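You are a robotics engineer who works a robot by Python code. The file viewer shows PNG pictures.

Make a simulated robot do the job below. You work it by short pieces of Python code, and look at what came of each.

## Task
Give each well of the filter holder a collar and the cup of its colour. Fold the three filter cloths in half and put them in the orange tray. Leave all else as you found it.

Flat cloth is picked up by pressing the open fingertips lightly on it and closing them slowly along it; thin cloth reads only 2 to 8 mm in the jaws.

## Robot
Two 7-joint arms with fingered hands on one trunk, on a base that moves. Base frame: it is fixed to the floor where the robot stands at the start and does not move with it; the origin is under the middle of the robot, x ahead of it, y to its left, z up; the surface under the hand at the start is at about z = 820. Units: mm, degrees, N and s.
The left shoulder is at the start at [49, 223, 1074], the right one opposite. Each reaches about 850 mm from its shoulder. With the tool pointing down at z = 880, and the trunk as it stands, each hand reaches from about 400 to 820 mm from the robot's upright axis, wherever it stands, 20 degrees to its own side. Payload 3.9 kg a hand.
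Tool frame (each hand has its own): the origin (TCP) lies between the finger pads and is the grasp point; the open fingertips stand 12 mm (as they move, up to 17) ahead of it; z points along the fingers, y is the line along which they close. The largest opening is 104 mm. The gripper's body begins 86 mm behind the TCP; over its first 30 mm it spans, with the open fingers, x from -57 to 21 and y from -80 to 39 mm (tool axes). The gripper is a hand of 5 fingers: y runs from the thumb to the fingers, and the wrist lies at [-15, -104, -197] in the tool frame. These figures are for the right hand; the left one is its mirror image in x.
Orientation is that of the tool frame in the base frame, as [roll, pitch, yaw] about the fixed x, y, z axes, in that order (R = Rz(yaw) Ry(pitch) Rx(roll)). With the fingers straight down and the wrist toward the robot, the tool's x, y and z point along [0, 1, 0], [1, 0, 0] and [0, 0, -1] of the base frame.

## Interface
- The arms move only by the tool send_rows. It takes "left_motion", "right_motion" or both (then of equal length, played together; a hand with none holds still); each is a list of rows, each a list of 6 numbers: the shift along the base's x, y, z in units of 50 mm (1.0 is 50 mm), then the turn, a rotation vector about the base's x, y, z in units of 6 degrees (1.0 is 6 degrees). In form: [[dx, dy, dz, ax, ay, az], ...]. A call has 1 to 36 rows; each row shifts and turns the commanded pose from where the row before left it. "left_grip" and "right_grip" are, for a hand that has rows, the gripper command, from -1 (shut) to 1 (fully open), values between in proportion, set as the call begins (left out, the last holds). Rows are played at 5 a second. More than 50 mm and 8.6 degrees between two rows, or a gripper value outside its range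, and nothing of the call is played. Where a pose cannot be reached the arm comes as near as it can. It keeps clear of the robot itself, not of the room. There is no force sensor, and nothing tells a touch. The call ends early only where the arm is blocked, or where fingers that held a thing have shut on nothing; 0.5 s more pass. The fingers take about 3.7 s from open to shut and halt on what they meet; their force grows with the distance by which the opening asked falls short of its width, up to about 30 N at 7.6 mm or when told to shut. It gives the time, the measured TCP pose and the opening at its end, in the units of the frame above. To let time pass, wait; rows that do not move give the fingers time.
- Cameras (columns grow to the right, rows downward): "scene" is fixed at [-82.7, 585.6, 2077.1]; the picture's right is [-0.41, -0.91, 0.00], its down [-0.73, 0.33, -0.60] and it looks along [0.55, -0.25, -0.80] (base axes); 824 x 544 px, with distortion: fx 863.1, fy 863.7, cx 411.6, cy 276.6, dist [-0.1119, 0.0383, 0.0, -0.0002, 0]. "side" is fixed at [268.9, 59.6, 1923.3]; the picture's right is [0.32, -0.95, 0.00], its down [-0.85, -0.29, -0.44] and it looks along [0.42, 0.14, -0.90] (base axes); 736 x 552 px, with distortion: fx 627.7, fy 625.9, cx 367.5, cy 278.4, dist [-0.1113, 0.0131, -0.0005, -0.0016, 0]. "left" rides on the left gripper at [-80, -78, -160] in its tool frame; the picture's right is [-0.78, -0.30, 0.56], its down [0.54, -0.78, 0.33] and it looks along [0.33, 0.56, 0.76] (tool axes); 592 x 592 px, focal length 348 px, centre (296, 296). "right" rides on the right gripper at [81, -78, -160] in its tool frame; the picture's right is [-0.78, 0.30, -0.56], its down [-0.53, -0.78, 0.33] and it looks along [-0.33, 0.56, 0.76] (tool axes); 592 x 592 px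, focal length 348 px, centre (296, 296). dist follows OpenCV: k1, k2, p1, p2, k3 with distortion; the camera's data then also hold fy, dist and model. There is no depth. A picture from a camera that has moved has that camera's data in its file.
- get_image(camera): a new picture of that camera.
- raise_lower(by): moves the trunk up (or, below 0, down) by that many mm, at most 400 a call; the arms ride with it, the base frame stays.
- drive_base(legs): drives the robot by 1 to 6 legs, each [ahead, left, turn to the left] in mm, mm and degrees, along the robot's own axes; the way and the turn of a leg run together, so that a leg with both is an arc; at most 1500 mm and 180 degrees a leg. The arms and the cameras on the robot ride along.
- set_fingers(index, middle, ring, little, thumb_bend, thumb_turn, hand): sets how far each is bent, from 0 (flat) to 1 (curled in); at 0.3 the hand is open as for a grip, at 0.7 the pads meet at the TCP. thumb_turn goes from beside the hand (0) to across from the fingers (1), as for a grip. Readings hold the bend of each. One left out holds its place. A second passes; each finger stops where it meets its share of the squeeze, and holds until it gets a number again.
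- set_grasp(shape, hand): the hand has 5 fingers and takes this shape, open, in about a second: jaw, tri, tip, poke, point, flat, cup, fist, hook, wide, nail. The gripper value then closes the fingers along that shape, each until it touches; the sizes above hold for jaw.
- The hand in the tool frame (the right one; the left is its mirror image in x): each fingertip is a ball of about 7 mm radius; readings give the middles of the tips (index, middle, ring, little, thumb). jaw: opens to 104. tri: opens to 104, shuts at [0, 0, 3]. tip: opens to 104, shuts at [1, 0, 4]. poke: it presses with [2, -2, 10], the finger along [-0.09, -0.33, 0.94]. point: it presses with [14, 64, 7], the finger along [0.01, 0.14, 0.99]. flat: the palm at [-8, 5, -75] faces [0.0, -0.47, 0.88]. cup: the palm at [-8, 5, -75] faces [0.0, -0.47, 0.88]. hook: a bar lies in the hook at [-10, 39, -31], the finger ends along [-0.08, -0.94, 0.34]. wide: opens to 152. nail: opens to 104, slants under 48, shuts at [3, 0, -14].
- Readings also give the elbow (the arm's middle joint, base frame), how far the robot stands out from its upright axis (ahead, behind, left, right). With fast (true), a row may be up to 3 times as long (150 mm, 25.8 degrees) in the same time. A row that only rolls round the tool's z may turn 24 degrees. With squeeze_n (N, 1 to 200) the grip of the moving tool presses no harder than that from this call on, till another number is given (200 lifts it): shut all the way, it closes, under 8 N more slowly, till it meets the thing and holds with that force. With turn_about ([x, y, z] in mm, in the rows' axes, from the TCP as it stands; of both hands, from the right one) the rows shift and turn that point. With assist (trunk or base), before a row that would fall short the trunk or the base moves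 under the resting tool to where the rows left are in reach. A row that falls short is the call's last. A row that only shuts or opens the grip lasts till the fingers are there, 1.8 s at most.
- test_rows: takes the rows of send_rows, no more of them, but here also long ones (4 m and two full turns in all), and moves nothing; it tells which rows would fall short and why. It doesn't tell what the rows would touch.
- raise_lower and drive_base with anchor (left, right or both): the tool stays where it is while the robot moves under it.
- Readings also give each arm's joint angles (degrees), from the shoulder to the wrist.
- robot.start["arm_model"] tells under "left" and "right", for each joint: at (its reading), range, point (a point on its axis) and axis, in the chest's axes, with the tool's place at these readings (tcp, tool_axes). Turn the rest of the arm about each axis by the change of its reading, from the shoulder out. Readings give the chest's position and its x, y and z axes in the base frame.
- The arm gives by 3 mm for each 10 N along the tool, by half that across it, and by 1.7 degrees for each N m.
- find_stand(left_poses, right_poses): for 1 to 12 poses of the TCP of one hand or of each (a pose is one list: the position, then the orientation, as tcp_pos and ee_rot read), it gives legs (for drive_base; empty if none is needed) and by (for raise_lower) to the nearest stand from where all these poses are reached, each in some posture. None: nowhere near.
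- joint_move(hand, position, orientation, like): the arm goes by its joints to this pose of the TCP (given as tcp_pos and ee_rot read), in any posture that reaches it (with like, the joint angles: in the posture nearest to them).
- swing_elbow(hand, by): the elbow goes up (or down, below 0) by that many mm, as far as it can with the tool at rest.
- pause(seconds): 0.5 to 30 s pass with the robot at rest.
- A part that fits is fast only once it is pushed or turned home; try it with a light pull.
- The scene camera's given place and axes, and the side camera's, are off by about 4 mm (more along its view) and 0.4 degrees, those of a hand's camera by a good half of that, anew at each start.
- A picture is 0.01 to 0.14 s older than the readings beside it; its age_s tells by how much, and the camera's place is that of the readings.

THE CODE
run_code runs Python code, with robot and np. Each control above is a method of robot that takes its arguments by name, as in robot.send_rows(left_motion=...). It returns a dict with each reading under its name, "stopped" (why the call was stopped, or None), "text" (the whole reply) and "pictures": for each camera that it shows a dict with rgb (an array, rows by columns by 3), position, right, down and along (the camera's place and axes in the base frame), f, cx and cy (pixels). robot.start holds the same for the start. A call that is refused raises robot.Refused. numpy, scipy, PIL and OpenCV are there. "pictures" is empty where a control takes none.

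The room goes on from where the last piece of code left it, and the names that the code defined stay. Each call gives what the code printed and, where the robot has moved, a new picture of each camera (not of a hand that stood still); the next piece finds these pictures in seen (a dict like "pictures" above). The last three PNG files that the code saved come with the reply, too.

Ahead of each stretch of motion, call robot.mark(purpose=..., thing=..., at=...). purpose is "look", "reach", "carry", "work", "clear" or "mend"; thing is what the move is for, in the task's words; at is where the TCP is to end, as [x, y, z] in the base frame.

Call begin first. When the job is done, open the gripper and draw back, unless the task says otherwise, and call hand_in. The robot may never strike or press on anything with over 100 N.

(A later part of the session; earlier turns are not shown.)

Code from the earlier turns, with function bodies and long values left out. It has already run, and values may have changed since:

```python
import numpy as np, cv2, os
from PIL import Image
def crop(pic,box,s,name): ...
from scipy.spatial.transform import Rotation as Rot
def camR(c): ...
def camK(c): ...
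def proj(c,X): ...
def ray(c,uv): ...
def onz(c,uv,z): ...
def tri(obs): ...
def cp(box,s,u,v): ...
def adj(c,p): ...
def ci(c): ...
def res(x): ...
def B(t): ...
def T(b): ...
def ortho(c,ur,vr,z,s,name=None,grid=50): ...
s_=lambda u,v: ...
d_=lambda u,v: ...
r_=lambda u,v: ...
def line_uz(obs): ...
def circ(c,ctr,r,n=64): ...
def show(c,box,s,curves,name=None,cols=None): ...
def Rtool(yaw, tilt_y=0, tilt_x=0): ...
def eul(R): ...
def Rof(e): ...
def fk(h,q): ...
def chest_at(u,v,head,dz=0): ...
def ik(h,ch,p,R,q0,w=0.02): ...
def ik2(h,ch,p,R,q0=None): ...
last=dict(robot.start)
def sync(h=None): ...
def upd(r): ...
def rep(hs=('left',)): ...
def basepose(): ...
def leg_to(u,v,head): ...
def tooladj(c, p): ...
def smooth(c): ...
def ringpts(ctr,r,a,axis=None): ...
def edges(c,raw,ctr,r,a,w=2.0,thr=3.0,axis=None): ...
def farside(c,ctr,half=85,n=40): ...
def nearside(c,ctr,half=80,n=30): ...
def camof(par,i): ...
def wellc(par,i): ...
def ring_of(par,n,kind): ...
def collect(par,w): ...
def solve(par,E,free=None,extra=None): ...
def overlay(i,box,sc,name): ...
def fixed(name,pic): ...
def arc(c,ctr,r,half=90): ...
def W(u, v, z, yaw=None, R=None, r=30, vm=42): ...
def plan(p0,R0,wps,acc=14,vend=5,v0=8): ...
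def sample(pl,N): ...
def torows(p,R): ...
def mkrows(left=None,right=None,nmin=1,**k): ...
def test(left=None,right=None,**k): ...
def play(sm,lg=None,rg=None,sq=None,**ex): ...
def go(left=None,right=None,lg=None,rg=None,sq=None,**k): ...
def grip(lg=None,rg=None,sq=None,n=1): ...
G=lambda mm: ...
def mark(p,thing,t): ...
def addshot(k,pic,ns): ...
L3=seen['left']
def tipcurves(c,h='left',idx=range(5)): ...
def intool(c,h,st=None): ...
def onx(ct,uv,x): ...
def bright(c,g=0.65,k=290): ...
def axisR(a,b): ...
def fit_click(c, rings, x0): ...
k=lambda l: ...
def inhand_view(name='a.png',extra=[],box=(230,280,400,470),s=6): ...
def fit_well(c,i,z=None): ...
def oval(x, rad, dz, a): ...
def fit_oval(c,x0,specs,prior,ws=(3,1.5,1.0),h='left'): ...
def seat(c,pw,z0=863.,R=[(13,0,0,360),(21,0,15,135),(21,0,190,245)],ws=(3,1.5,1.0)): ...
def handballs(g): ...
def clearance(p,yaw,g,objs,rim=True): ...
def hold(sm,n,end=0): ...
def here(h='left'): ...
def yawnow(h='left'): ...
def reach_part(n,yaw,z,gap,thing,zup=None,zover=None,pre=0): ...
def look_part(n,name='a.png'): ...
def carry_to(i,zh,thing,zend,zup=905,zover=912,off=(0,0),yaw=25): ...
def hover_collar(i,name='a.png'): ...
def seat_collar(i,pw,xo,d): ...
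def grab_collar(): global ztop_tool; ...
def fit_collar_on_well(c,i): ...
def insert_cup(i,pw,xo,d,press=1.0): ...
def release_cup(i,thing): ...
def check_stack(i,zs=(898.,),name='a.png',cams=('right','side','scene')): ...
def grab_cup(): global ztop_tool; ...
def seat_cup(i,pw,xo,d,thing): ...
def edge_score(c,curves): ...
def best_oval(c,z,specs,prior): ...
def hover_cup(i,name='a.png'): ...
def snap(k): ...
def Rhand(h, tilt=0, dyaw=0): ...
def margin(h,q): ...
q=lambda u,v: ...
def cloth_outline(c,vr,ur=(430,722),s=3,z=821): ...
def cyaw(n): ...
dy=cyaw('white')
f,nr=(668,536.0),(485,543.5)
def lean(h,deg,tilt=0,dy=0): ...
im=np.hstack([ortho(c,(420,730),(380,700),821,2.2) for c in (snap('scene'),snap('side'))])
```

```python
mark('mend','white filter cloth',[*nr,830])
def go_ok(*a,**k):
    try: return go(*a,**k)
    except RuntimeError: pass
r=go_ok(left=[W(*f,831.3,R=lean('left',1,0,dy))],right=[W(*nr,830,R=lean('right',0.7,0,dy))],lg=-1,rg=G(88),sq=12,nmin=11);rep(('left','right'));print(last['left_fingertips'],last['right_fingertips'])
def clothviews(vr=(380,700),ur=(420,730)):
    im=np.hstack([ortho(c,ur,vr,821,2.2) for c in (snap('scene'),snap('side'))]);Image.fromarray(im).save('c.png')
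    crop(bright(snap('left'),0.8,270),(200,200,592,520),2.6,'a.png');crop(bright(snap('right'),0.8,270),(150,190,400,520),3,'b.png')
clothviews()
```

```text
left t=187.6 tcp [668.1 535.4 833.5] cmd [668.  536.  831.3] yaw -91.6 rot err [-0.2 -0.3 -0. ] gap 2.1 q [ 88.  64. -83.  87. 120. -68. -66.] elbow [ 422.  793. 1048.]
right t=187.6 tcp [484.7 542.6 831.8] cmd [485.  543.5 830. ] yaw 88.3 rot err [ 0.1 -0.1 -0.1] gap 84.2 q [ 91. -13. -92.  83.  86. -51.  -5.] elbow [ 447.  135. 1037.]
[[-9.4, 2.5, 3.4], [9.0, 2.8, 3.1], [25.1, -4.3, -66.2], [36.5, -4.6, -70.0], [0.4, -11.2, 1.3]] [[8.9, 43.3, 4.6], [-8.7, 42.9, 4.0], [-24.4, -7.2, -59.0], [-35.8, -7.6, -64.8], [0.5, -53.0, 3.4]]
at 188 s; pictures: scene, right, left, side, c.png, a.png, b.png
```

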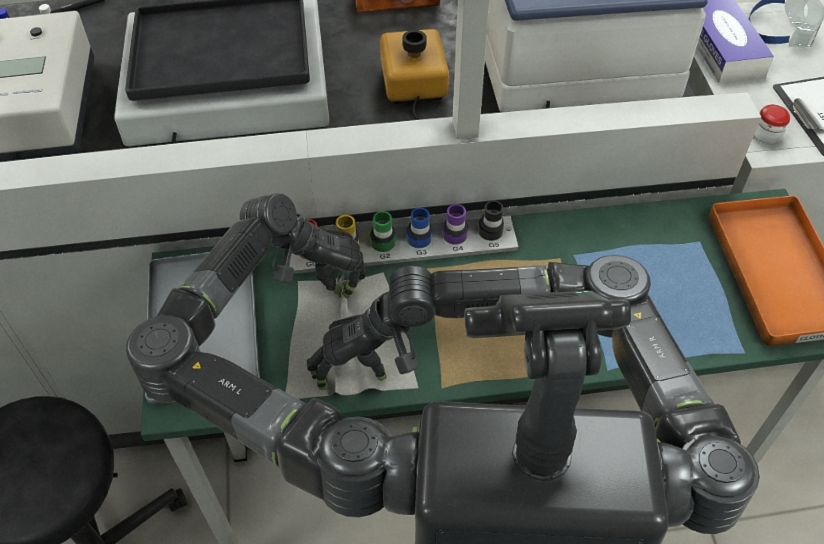

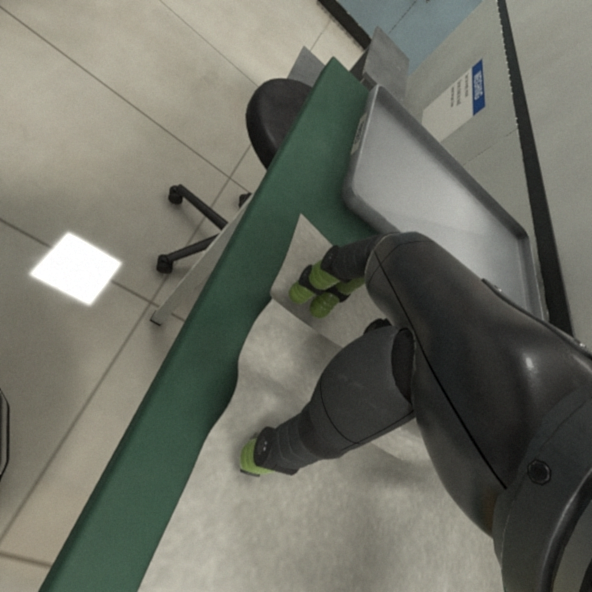

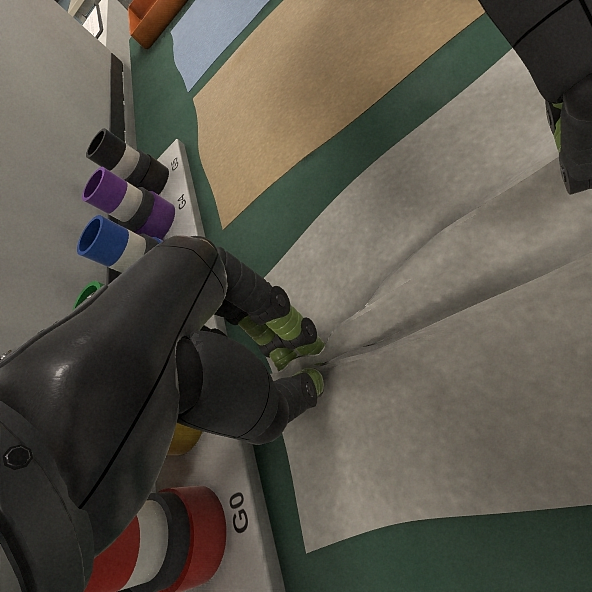

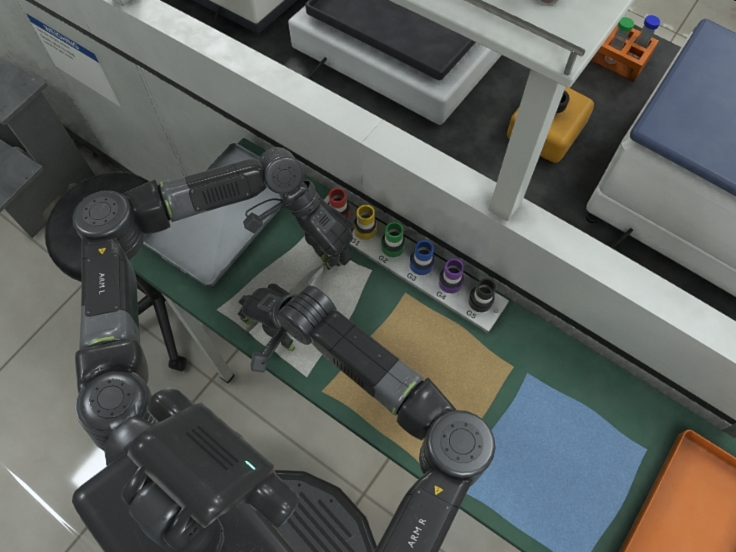

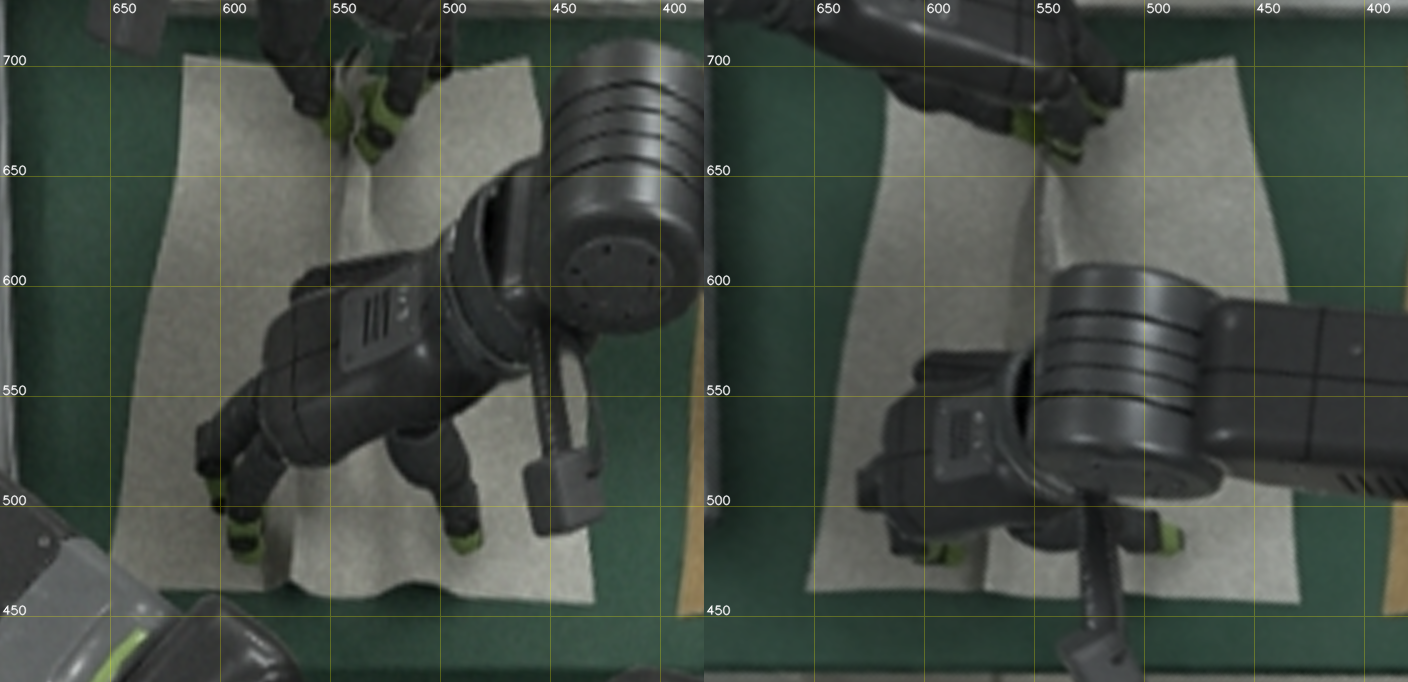

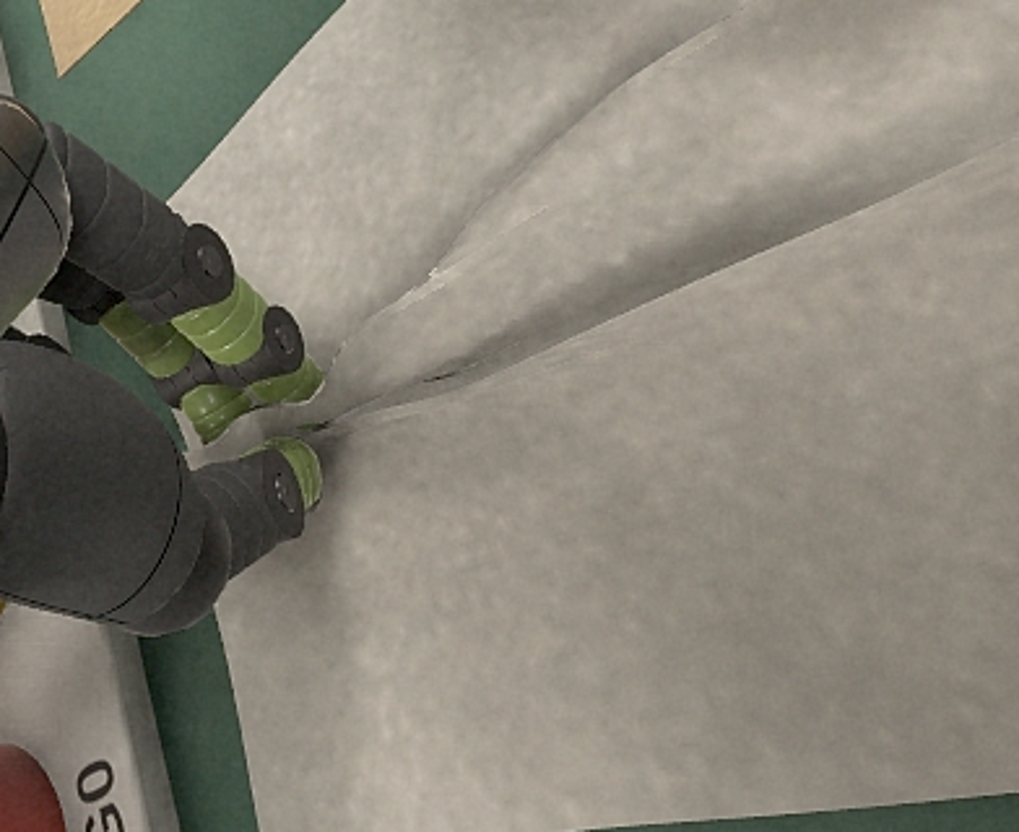

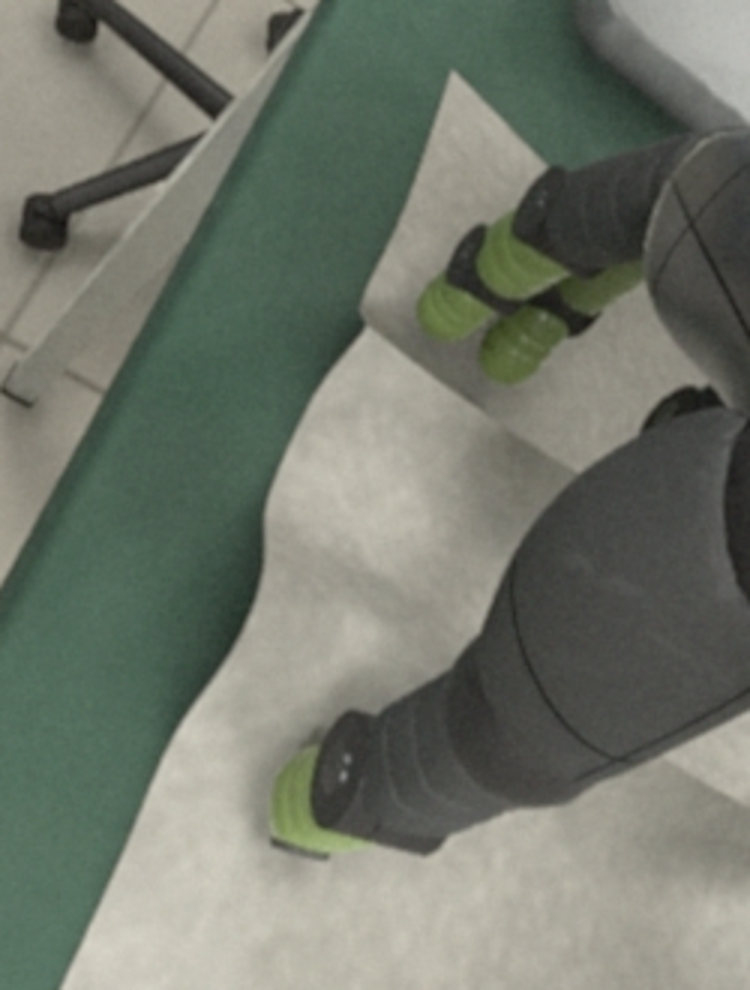

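```python
mark('work','white filter cloth',[f[0]-4,f[1],872])
go_ok(left=[W(f[0]-4,f[1],872,R=lean('left',0,0,dy),vm=12)]);rep(('left','right'))
clothviews()
```

```text
left t=188.9 tcp [664.1 536.2 872.9] cmd [664. 536. 872.] yaw -91.6 rot err [-0.1 -0.2 -0. ] gap 0.0 q [ 91.  65. -81.  89. 119. -73. -61.] elbow [ 420.  795. 1059.]
right t=188.9 tcp [484.9 542.9 831.7] cmd [485.  543.5 830. ] yaw 88.4 rot err [ 0.2 -0.1 -0. ] gap 83.3 q [ 91. -13. -92.  83.  86. -51.  -5.] elbow [ 447.  134. 1036.]
at 189 s; pictures: scene, left, side, c.png, a.png, b.png
```

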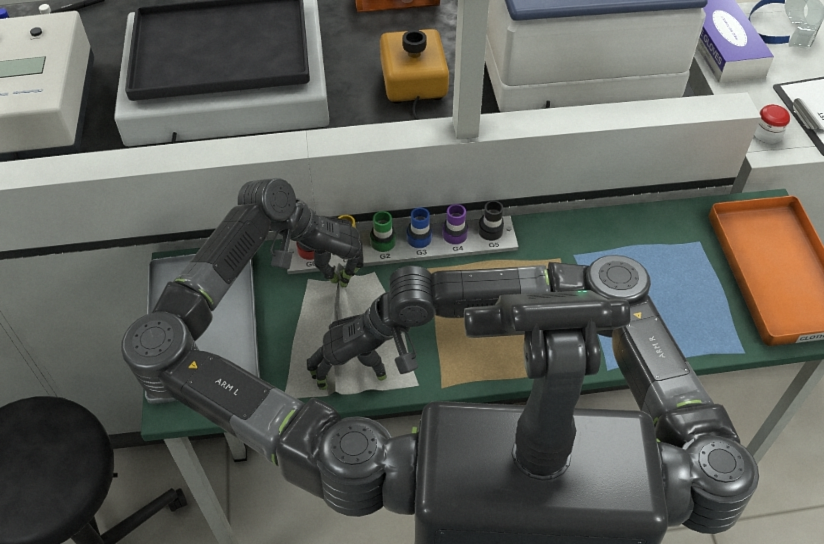

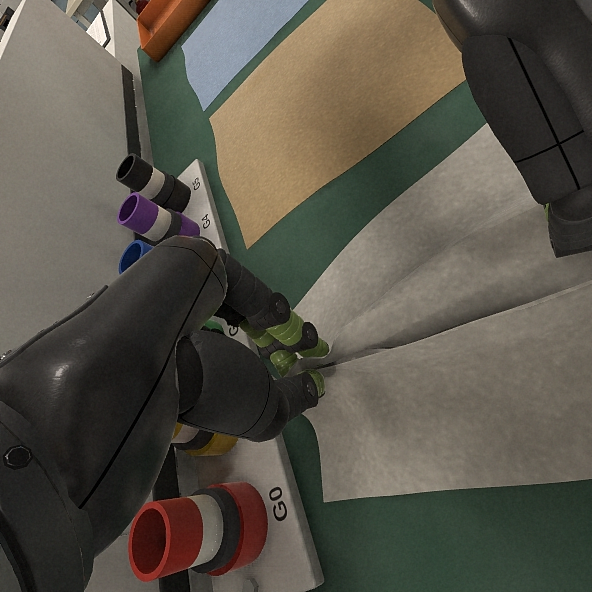

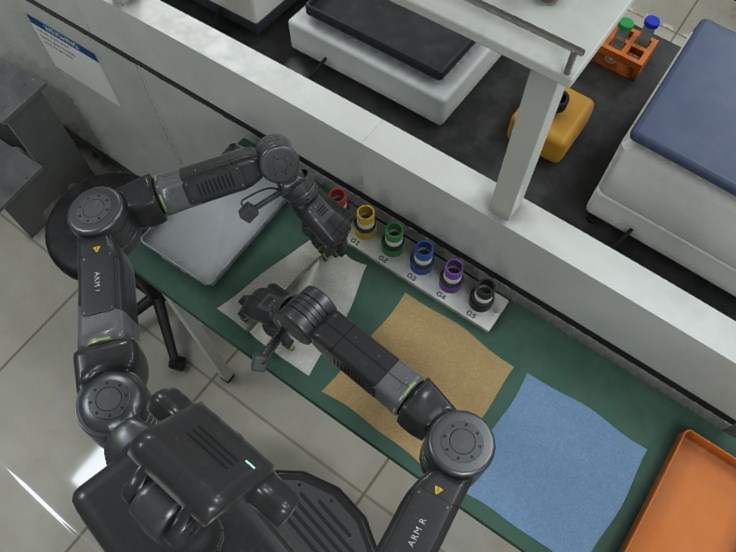

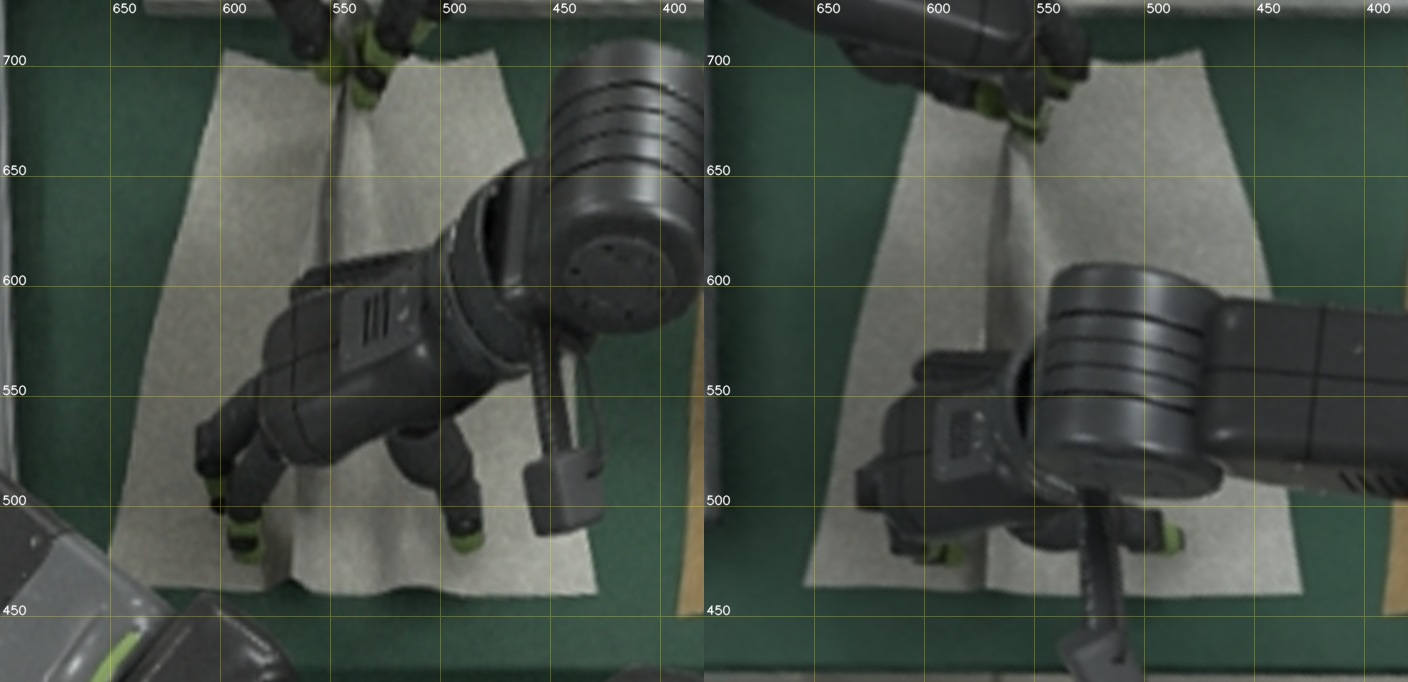

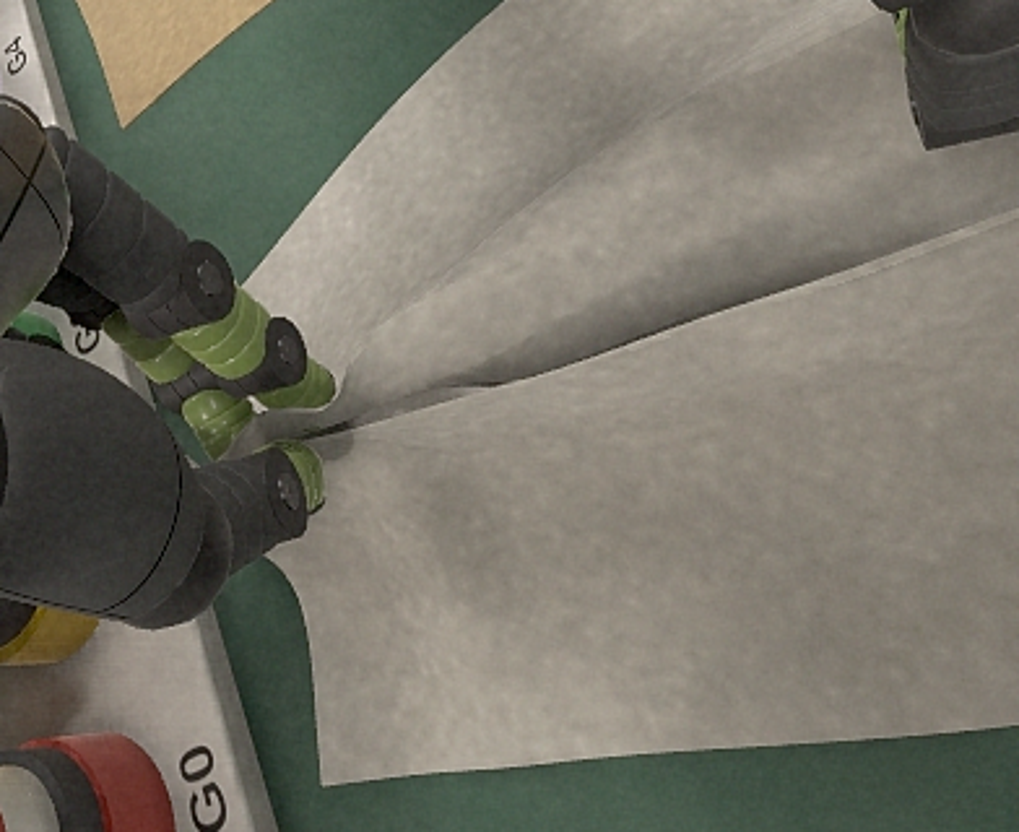

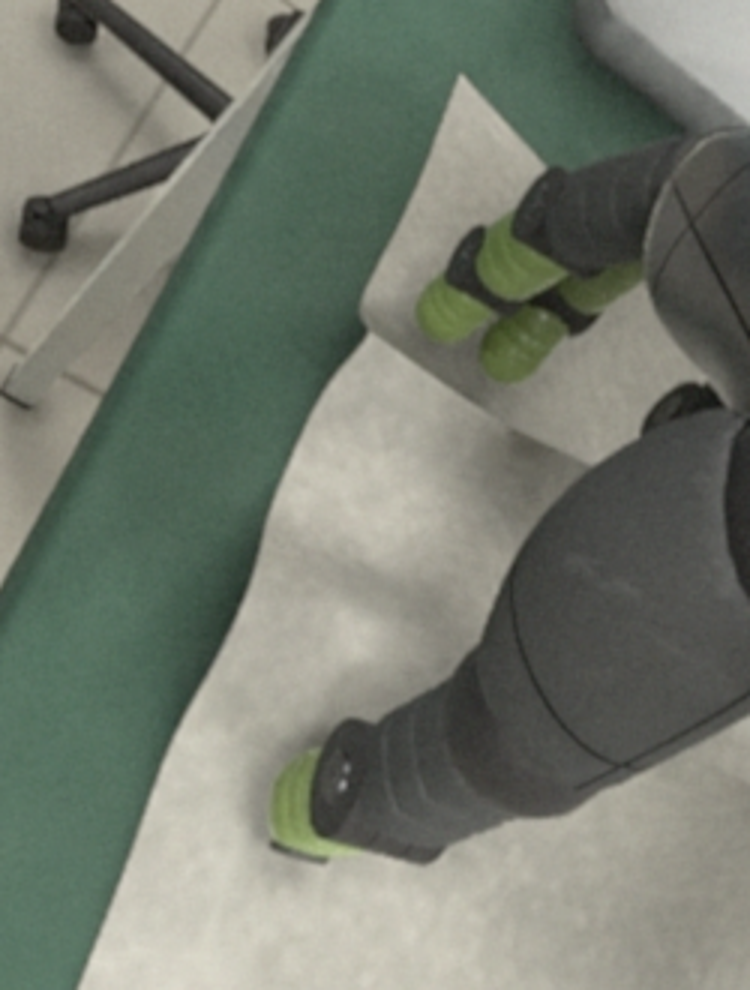

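```python
mark('mend','white filter cloth',[*f,830])
go_ok(left=[W(f[0],f[1],838,R=lean('left',0.7,0,dy),vm=12,r=2),W(f[0],f[1],830.5,vm=4)],vend=2.5);rep(('left',))
go_ok(left=[W(f[0],f[1],830)],right=[W(*nr,829.6)],lg=1,rg=1,sq=20,nmin=18);rep(('left','right'));print(last['left_fingertips'],last['right_fingertips'])
clothviews()
```

```text
left t=190.4 tcp [668.9 536.1 835.5] cmd [668.  536.  830.5] yaw -91.6 rot err [-0.1 -0.3 -0. ] gap 0.0 q [ 88.  64. -84.  87. 120. -68. -65.] elbow [ 423.  792. 1049.]
left t=199.0 tcp [668.3 536.1 831.1] cmd [668. 536. 830.] yaw -91.6 rot err [-0.1 -0.2 -0. ] gap 98.0 q [ 88.  64. -84.  87. 119. -68. -65.] elbow [ 423.  793. 1048.]
right t=199.0 tcp [484.3 543.1 831.1] cmd [485.  543.5 829.6] yaw 88.4 rot err [ 0.3 -0.2 -0. ] gap 99.9 q [ 91. -13. -92.  84.  86. -51.  -4.] elbow [ 448.  133. 1036.]
[[-9.0, 58.9, 3.2], [9.5, 59.1, 3.6], [25.5, -6.5, -55.6], [35.0, -7.6, -61.7], [-0.5, -60.1, 0.8]] [[9.0, 59.1, 2.6], [-8.9, 59.0, 4.5], [-24.4, -7.0, -54.6], [-35.9, -8.3, -61.7], [-0.5, -58.8, 1.2]]
at 199 s; pictures: scene, right, left, side, c.png, a.png, b.png
```

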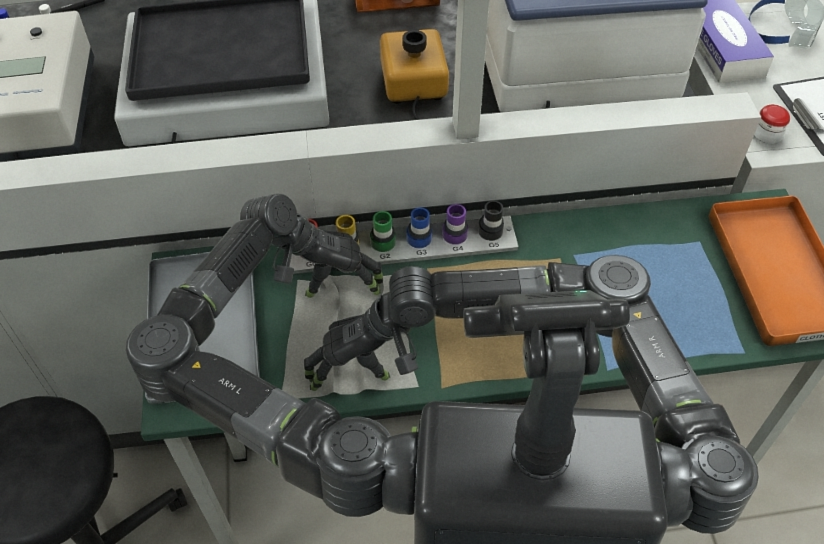

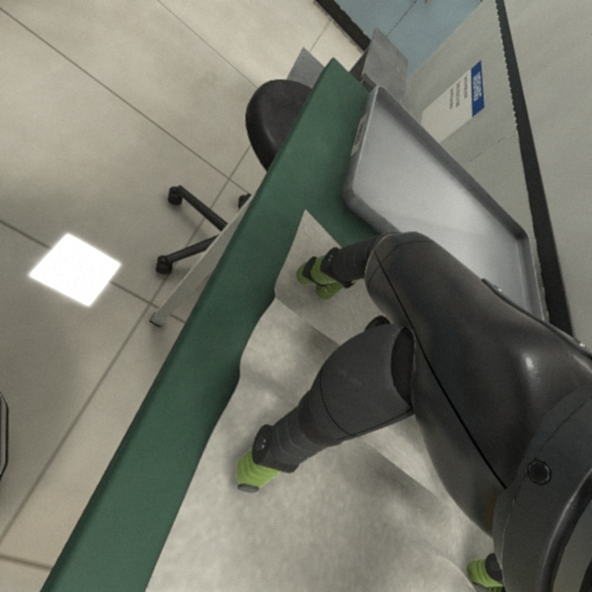

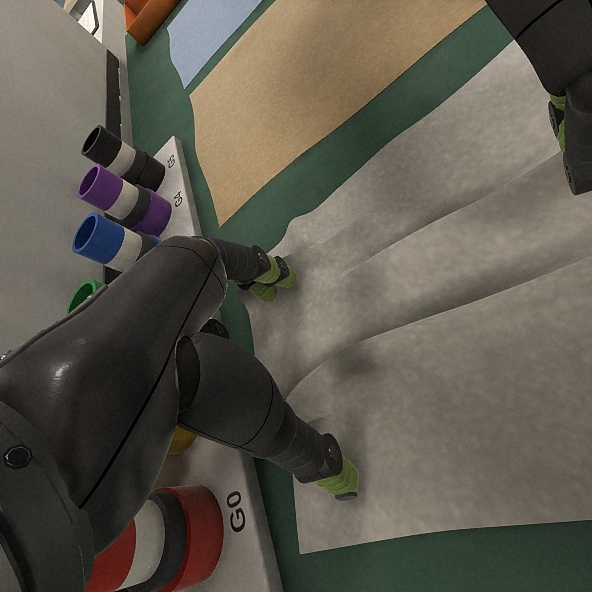

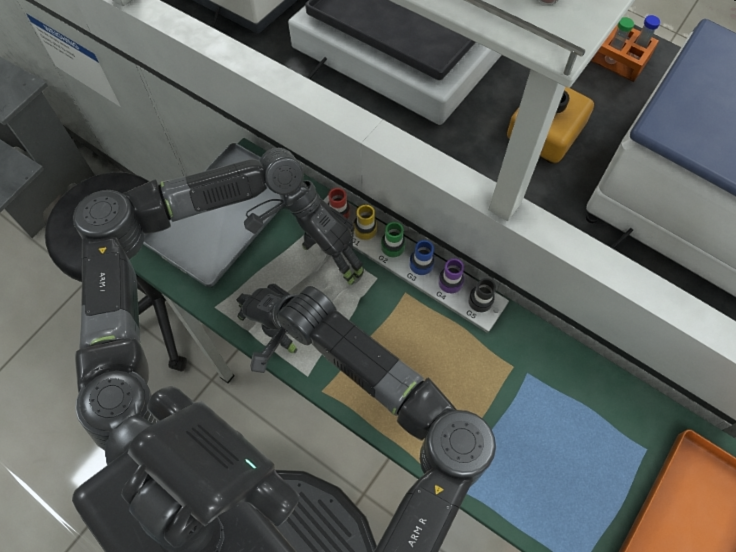

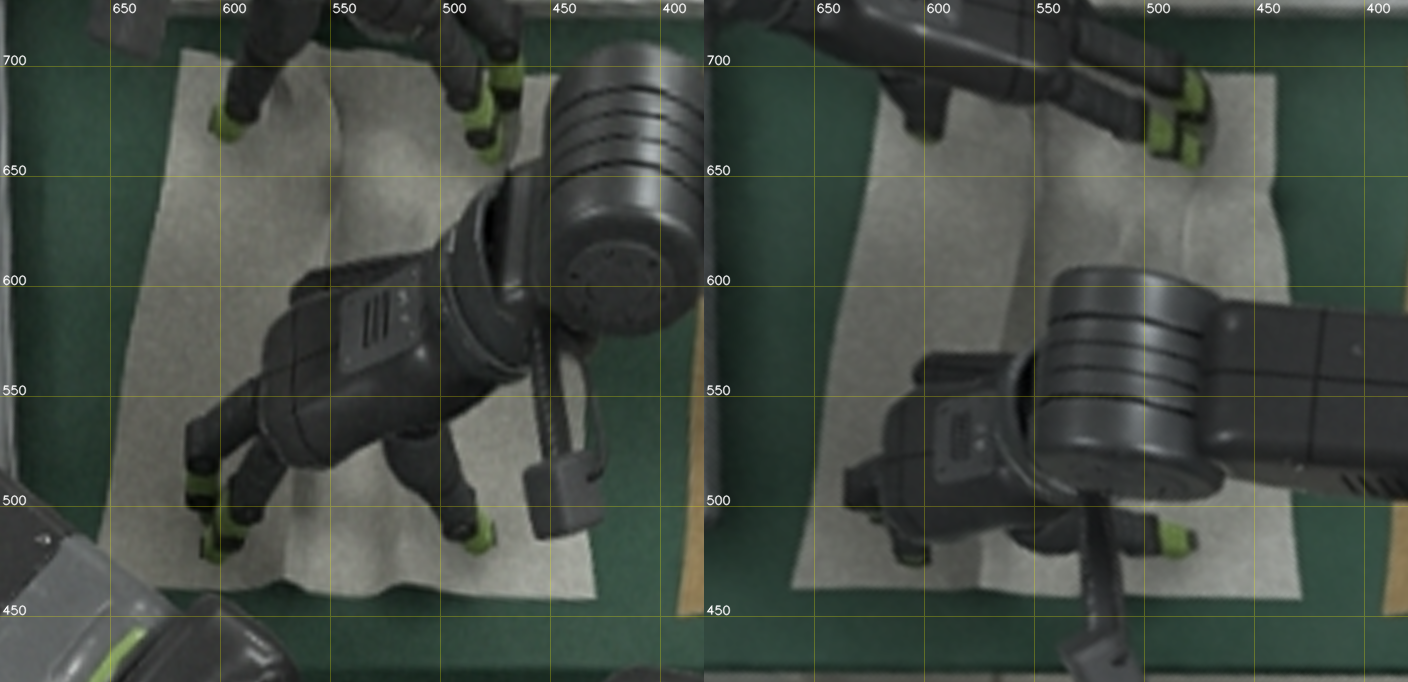

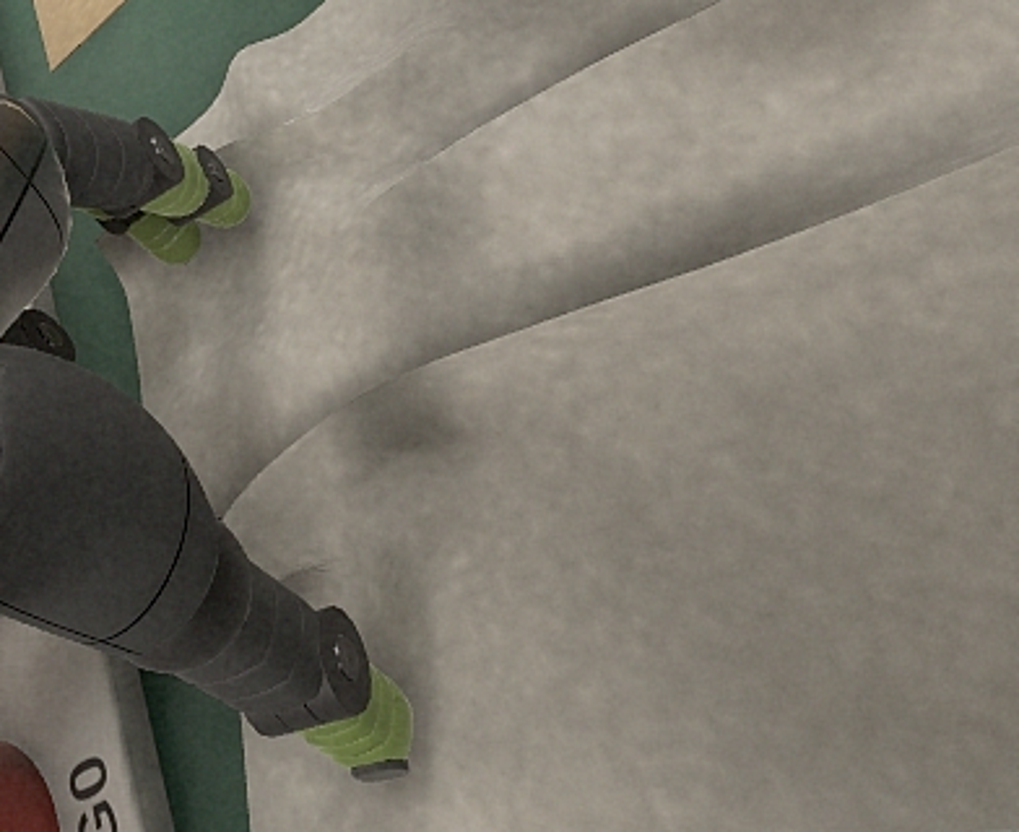

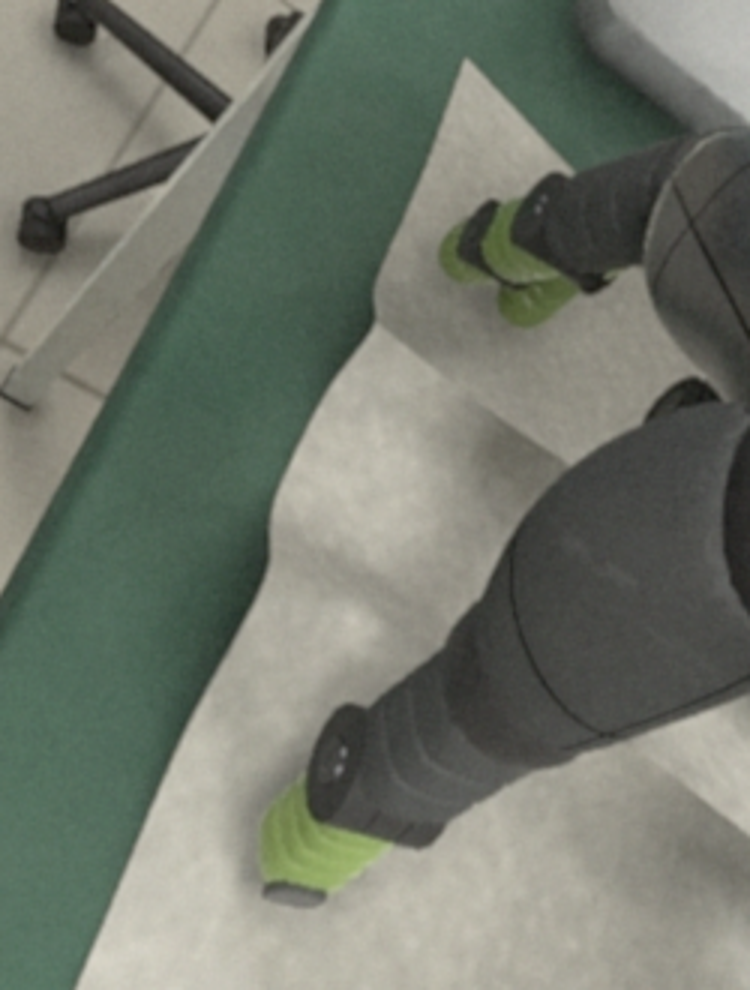

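```python
mark('mend','white filter cloth',[668,578,832])
go_ok(left=[W(668,538,831.6,R=lean('left',3,0,dy),vm=8,r=1),W(666,578,831.6,vm=6)],vend=4);rep(('left','right'));print(last['left_fingertips'])
clothviews()
```

```text
left t=201.3 tcp [666.1 578.5 832.6] cmd [666.  578.  831.6] yaw -91.6 rot err [-0.  -0.1 -0. ] gap 97.7 q [ 86.  68. -82.  84. 124. -71. -73.] elbow [ 404.  807. 1047.]
right t=201.3 tcp [484.4 543.1 830.8] cmd [485.  543.5 829.6] yaw 88.3 rot err [ 0.2 -0.2 -0.1] gap 99.3 q [ 91. -13. -92.  84.  86. -51.  -4.] elbow [ 447.  134. 1036.]
[[-9.0, 58.9, 3.2], [9.5, 59.1, 3.6], [25.5, -6.5, -55.6], [35.0, -7.6, -61.7], [1.0, -59.1, 1.7]]
at 203 s; pictures: scene, left, side, c.png, a.png, b.png
```

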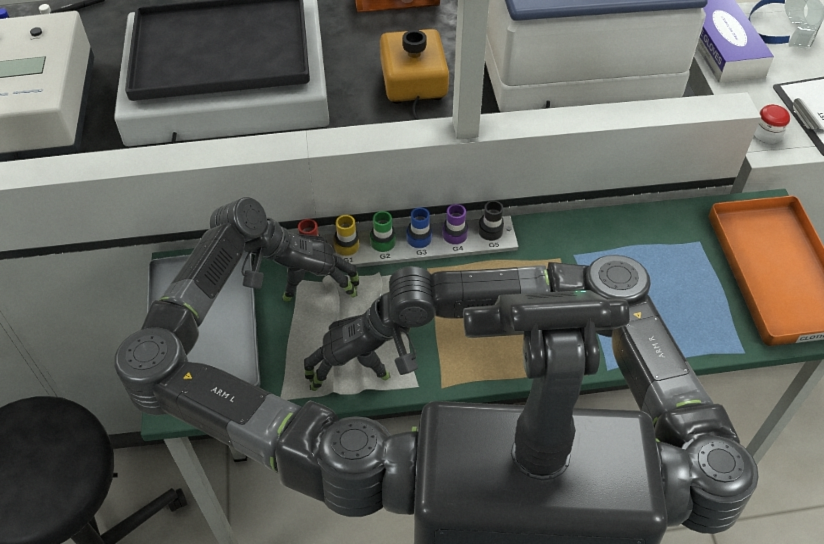

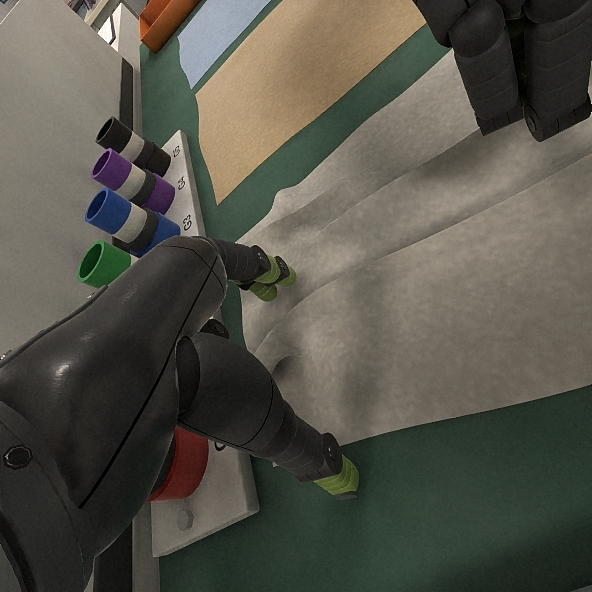

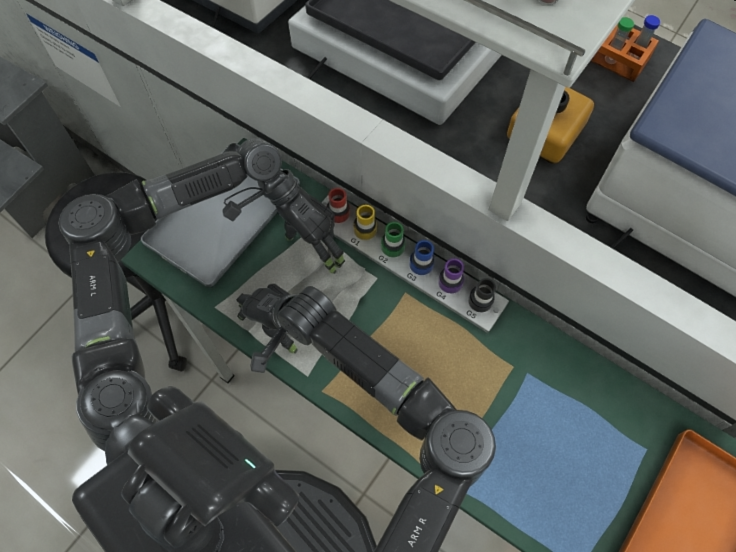

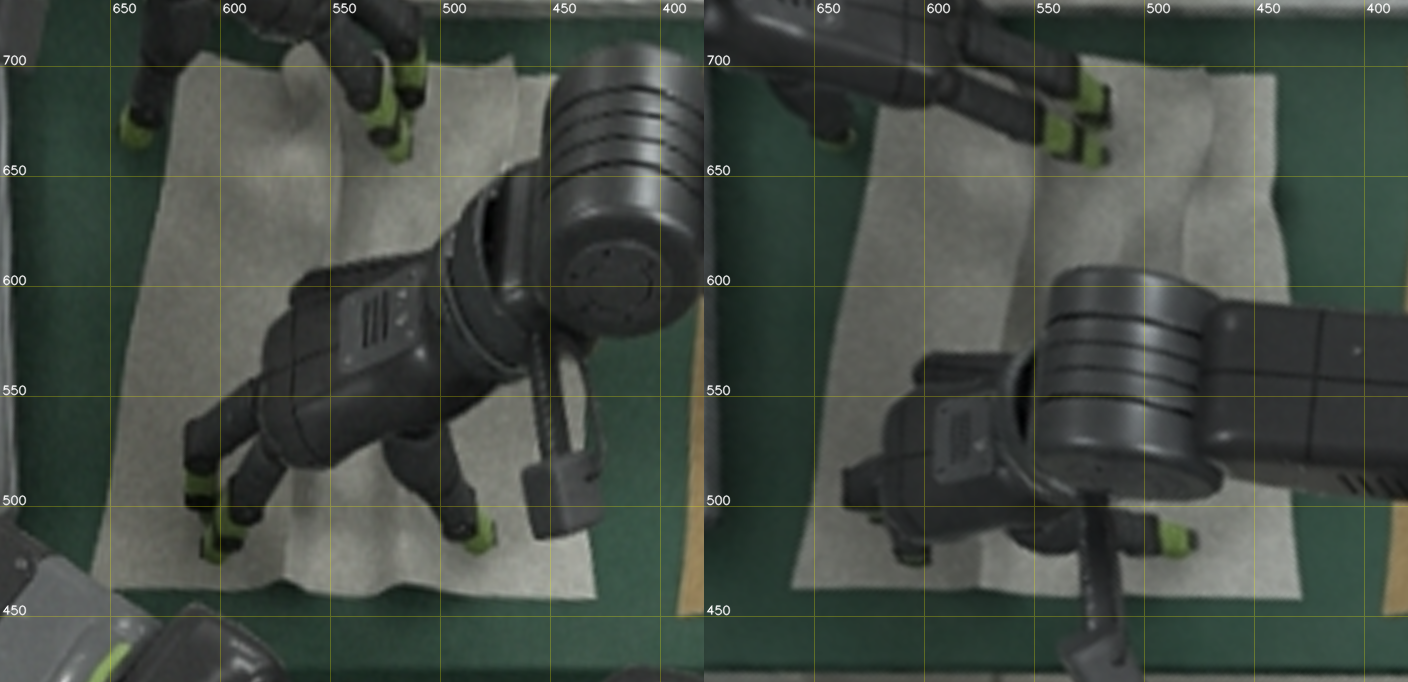

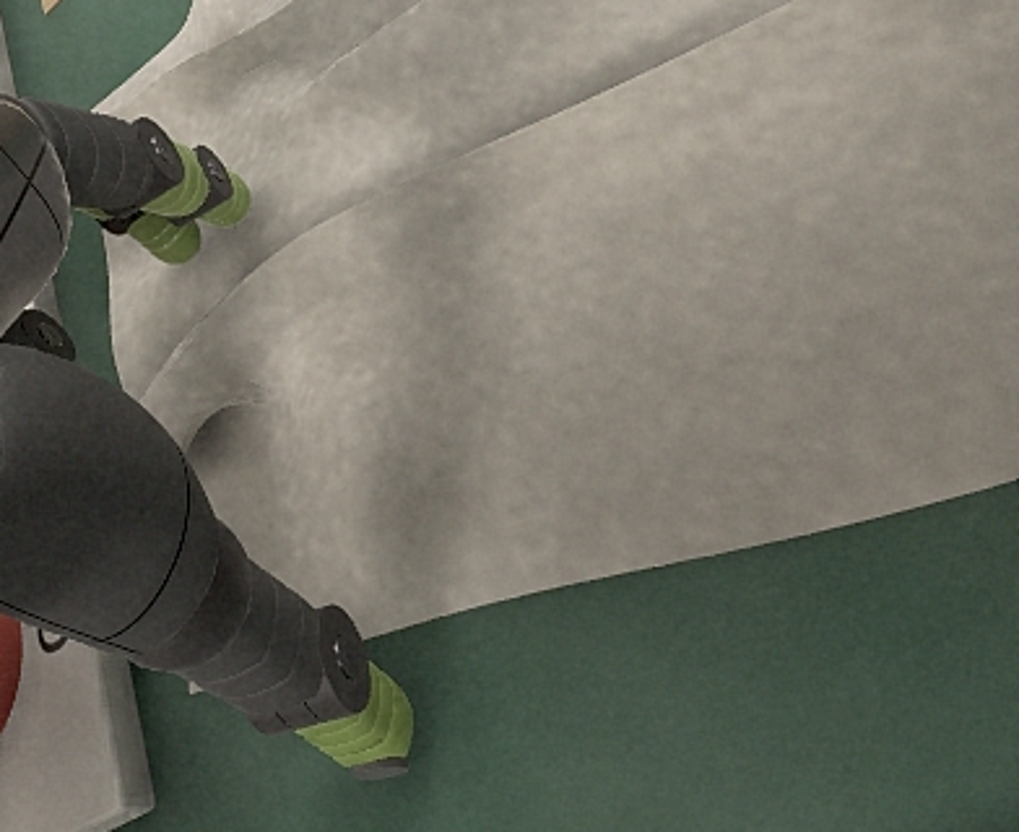

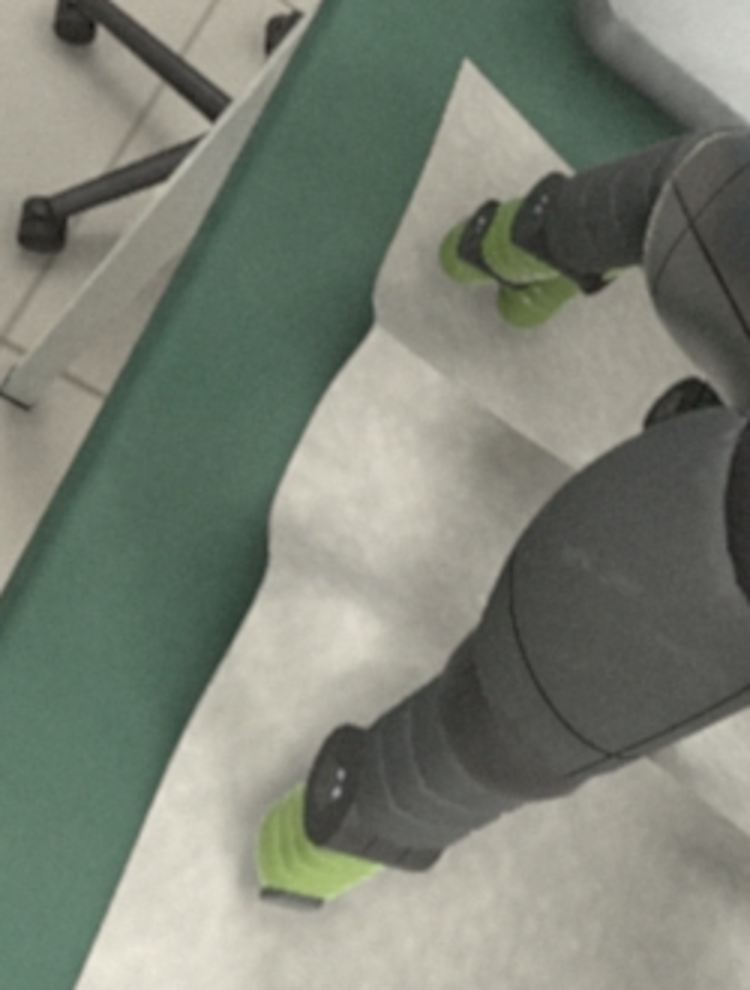

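```python
Lc=snap('left');ct=intool(Lc,'left')
crop(bright(Lc,0.7,280),(300,430,380,520),11,'a.png')
for uv in [(353,772),(380,772),(408,767)]:
    print([onx(ct,cp((200,200),2.6,*uv),x) for x in(6,0,-6)])
crop(bright(L3,0.7,280),(290,390,370,480),11,'b.png')
crop(bright(snap('scene'),0.7,280),(270,260,390,400),8,'c.png')
```

```text
[array([  6. , -66.2,   3.3]), array([  0. , -66.9,  -7.6]), array([ -6. , -67.7, -18.6])]
[array([  6. , -67.2,  13.2]), array([  0. , -67.8,   1.5]), array([ -6. , -68.5, -10.1])]
[array([  6. , -67.5,  25. ]), array([  0. , -68.1,  12.6]), array([ -6. , -68.8,   0.2])]
at 205 s; pictures: a.png, b.png, c.png
```

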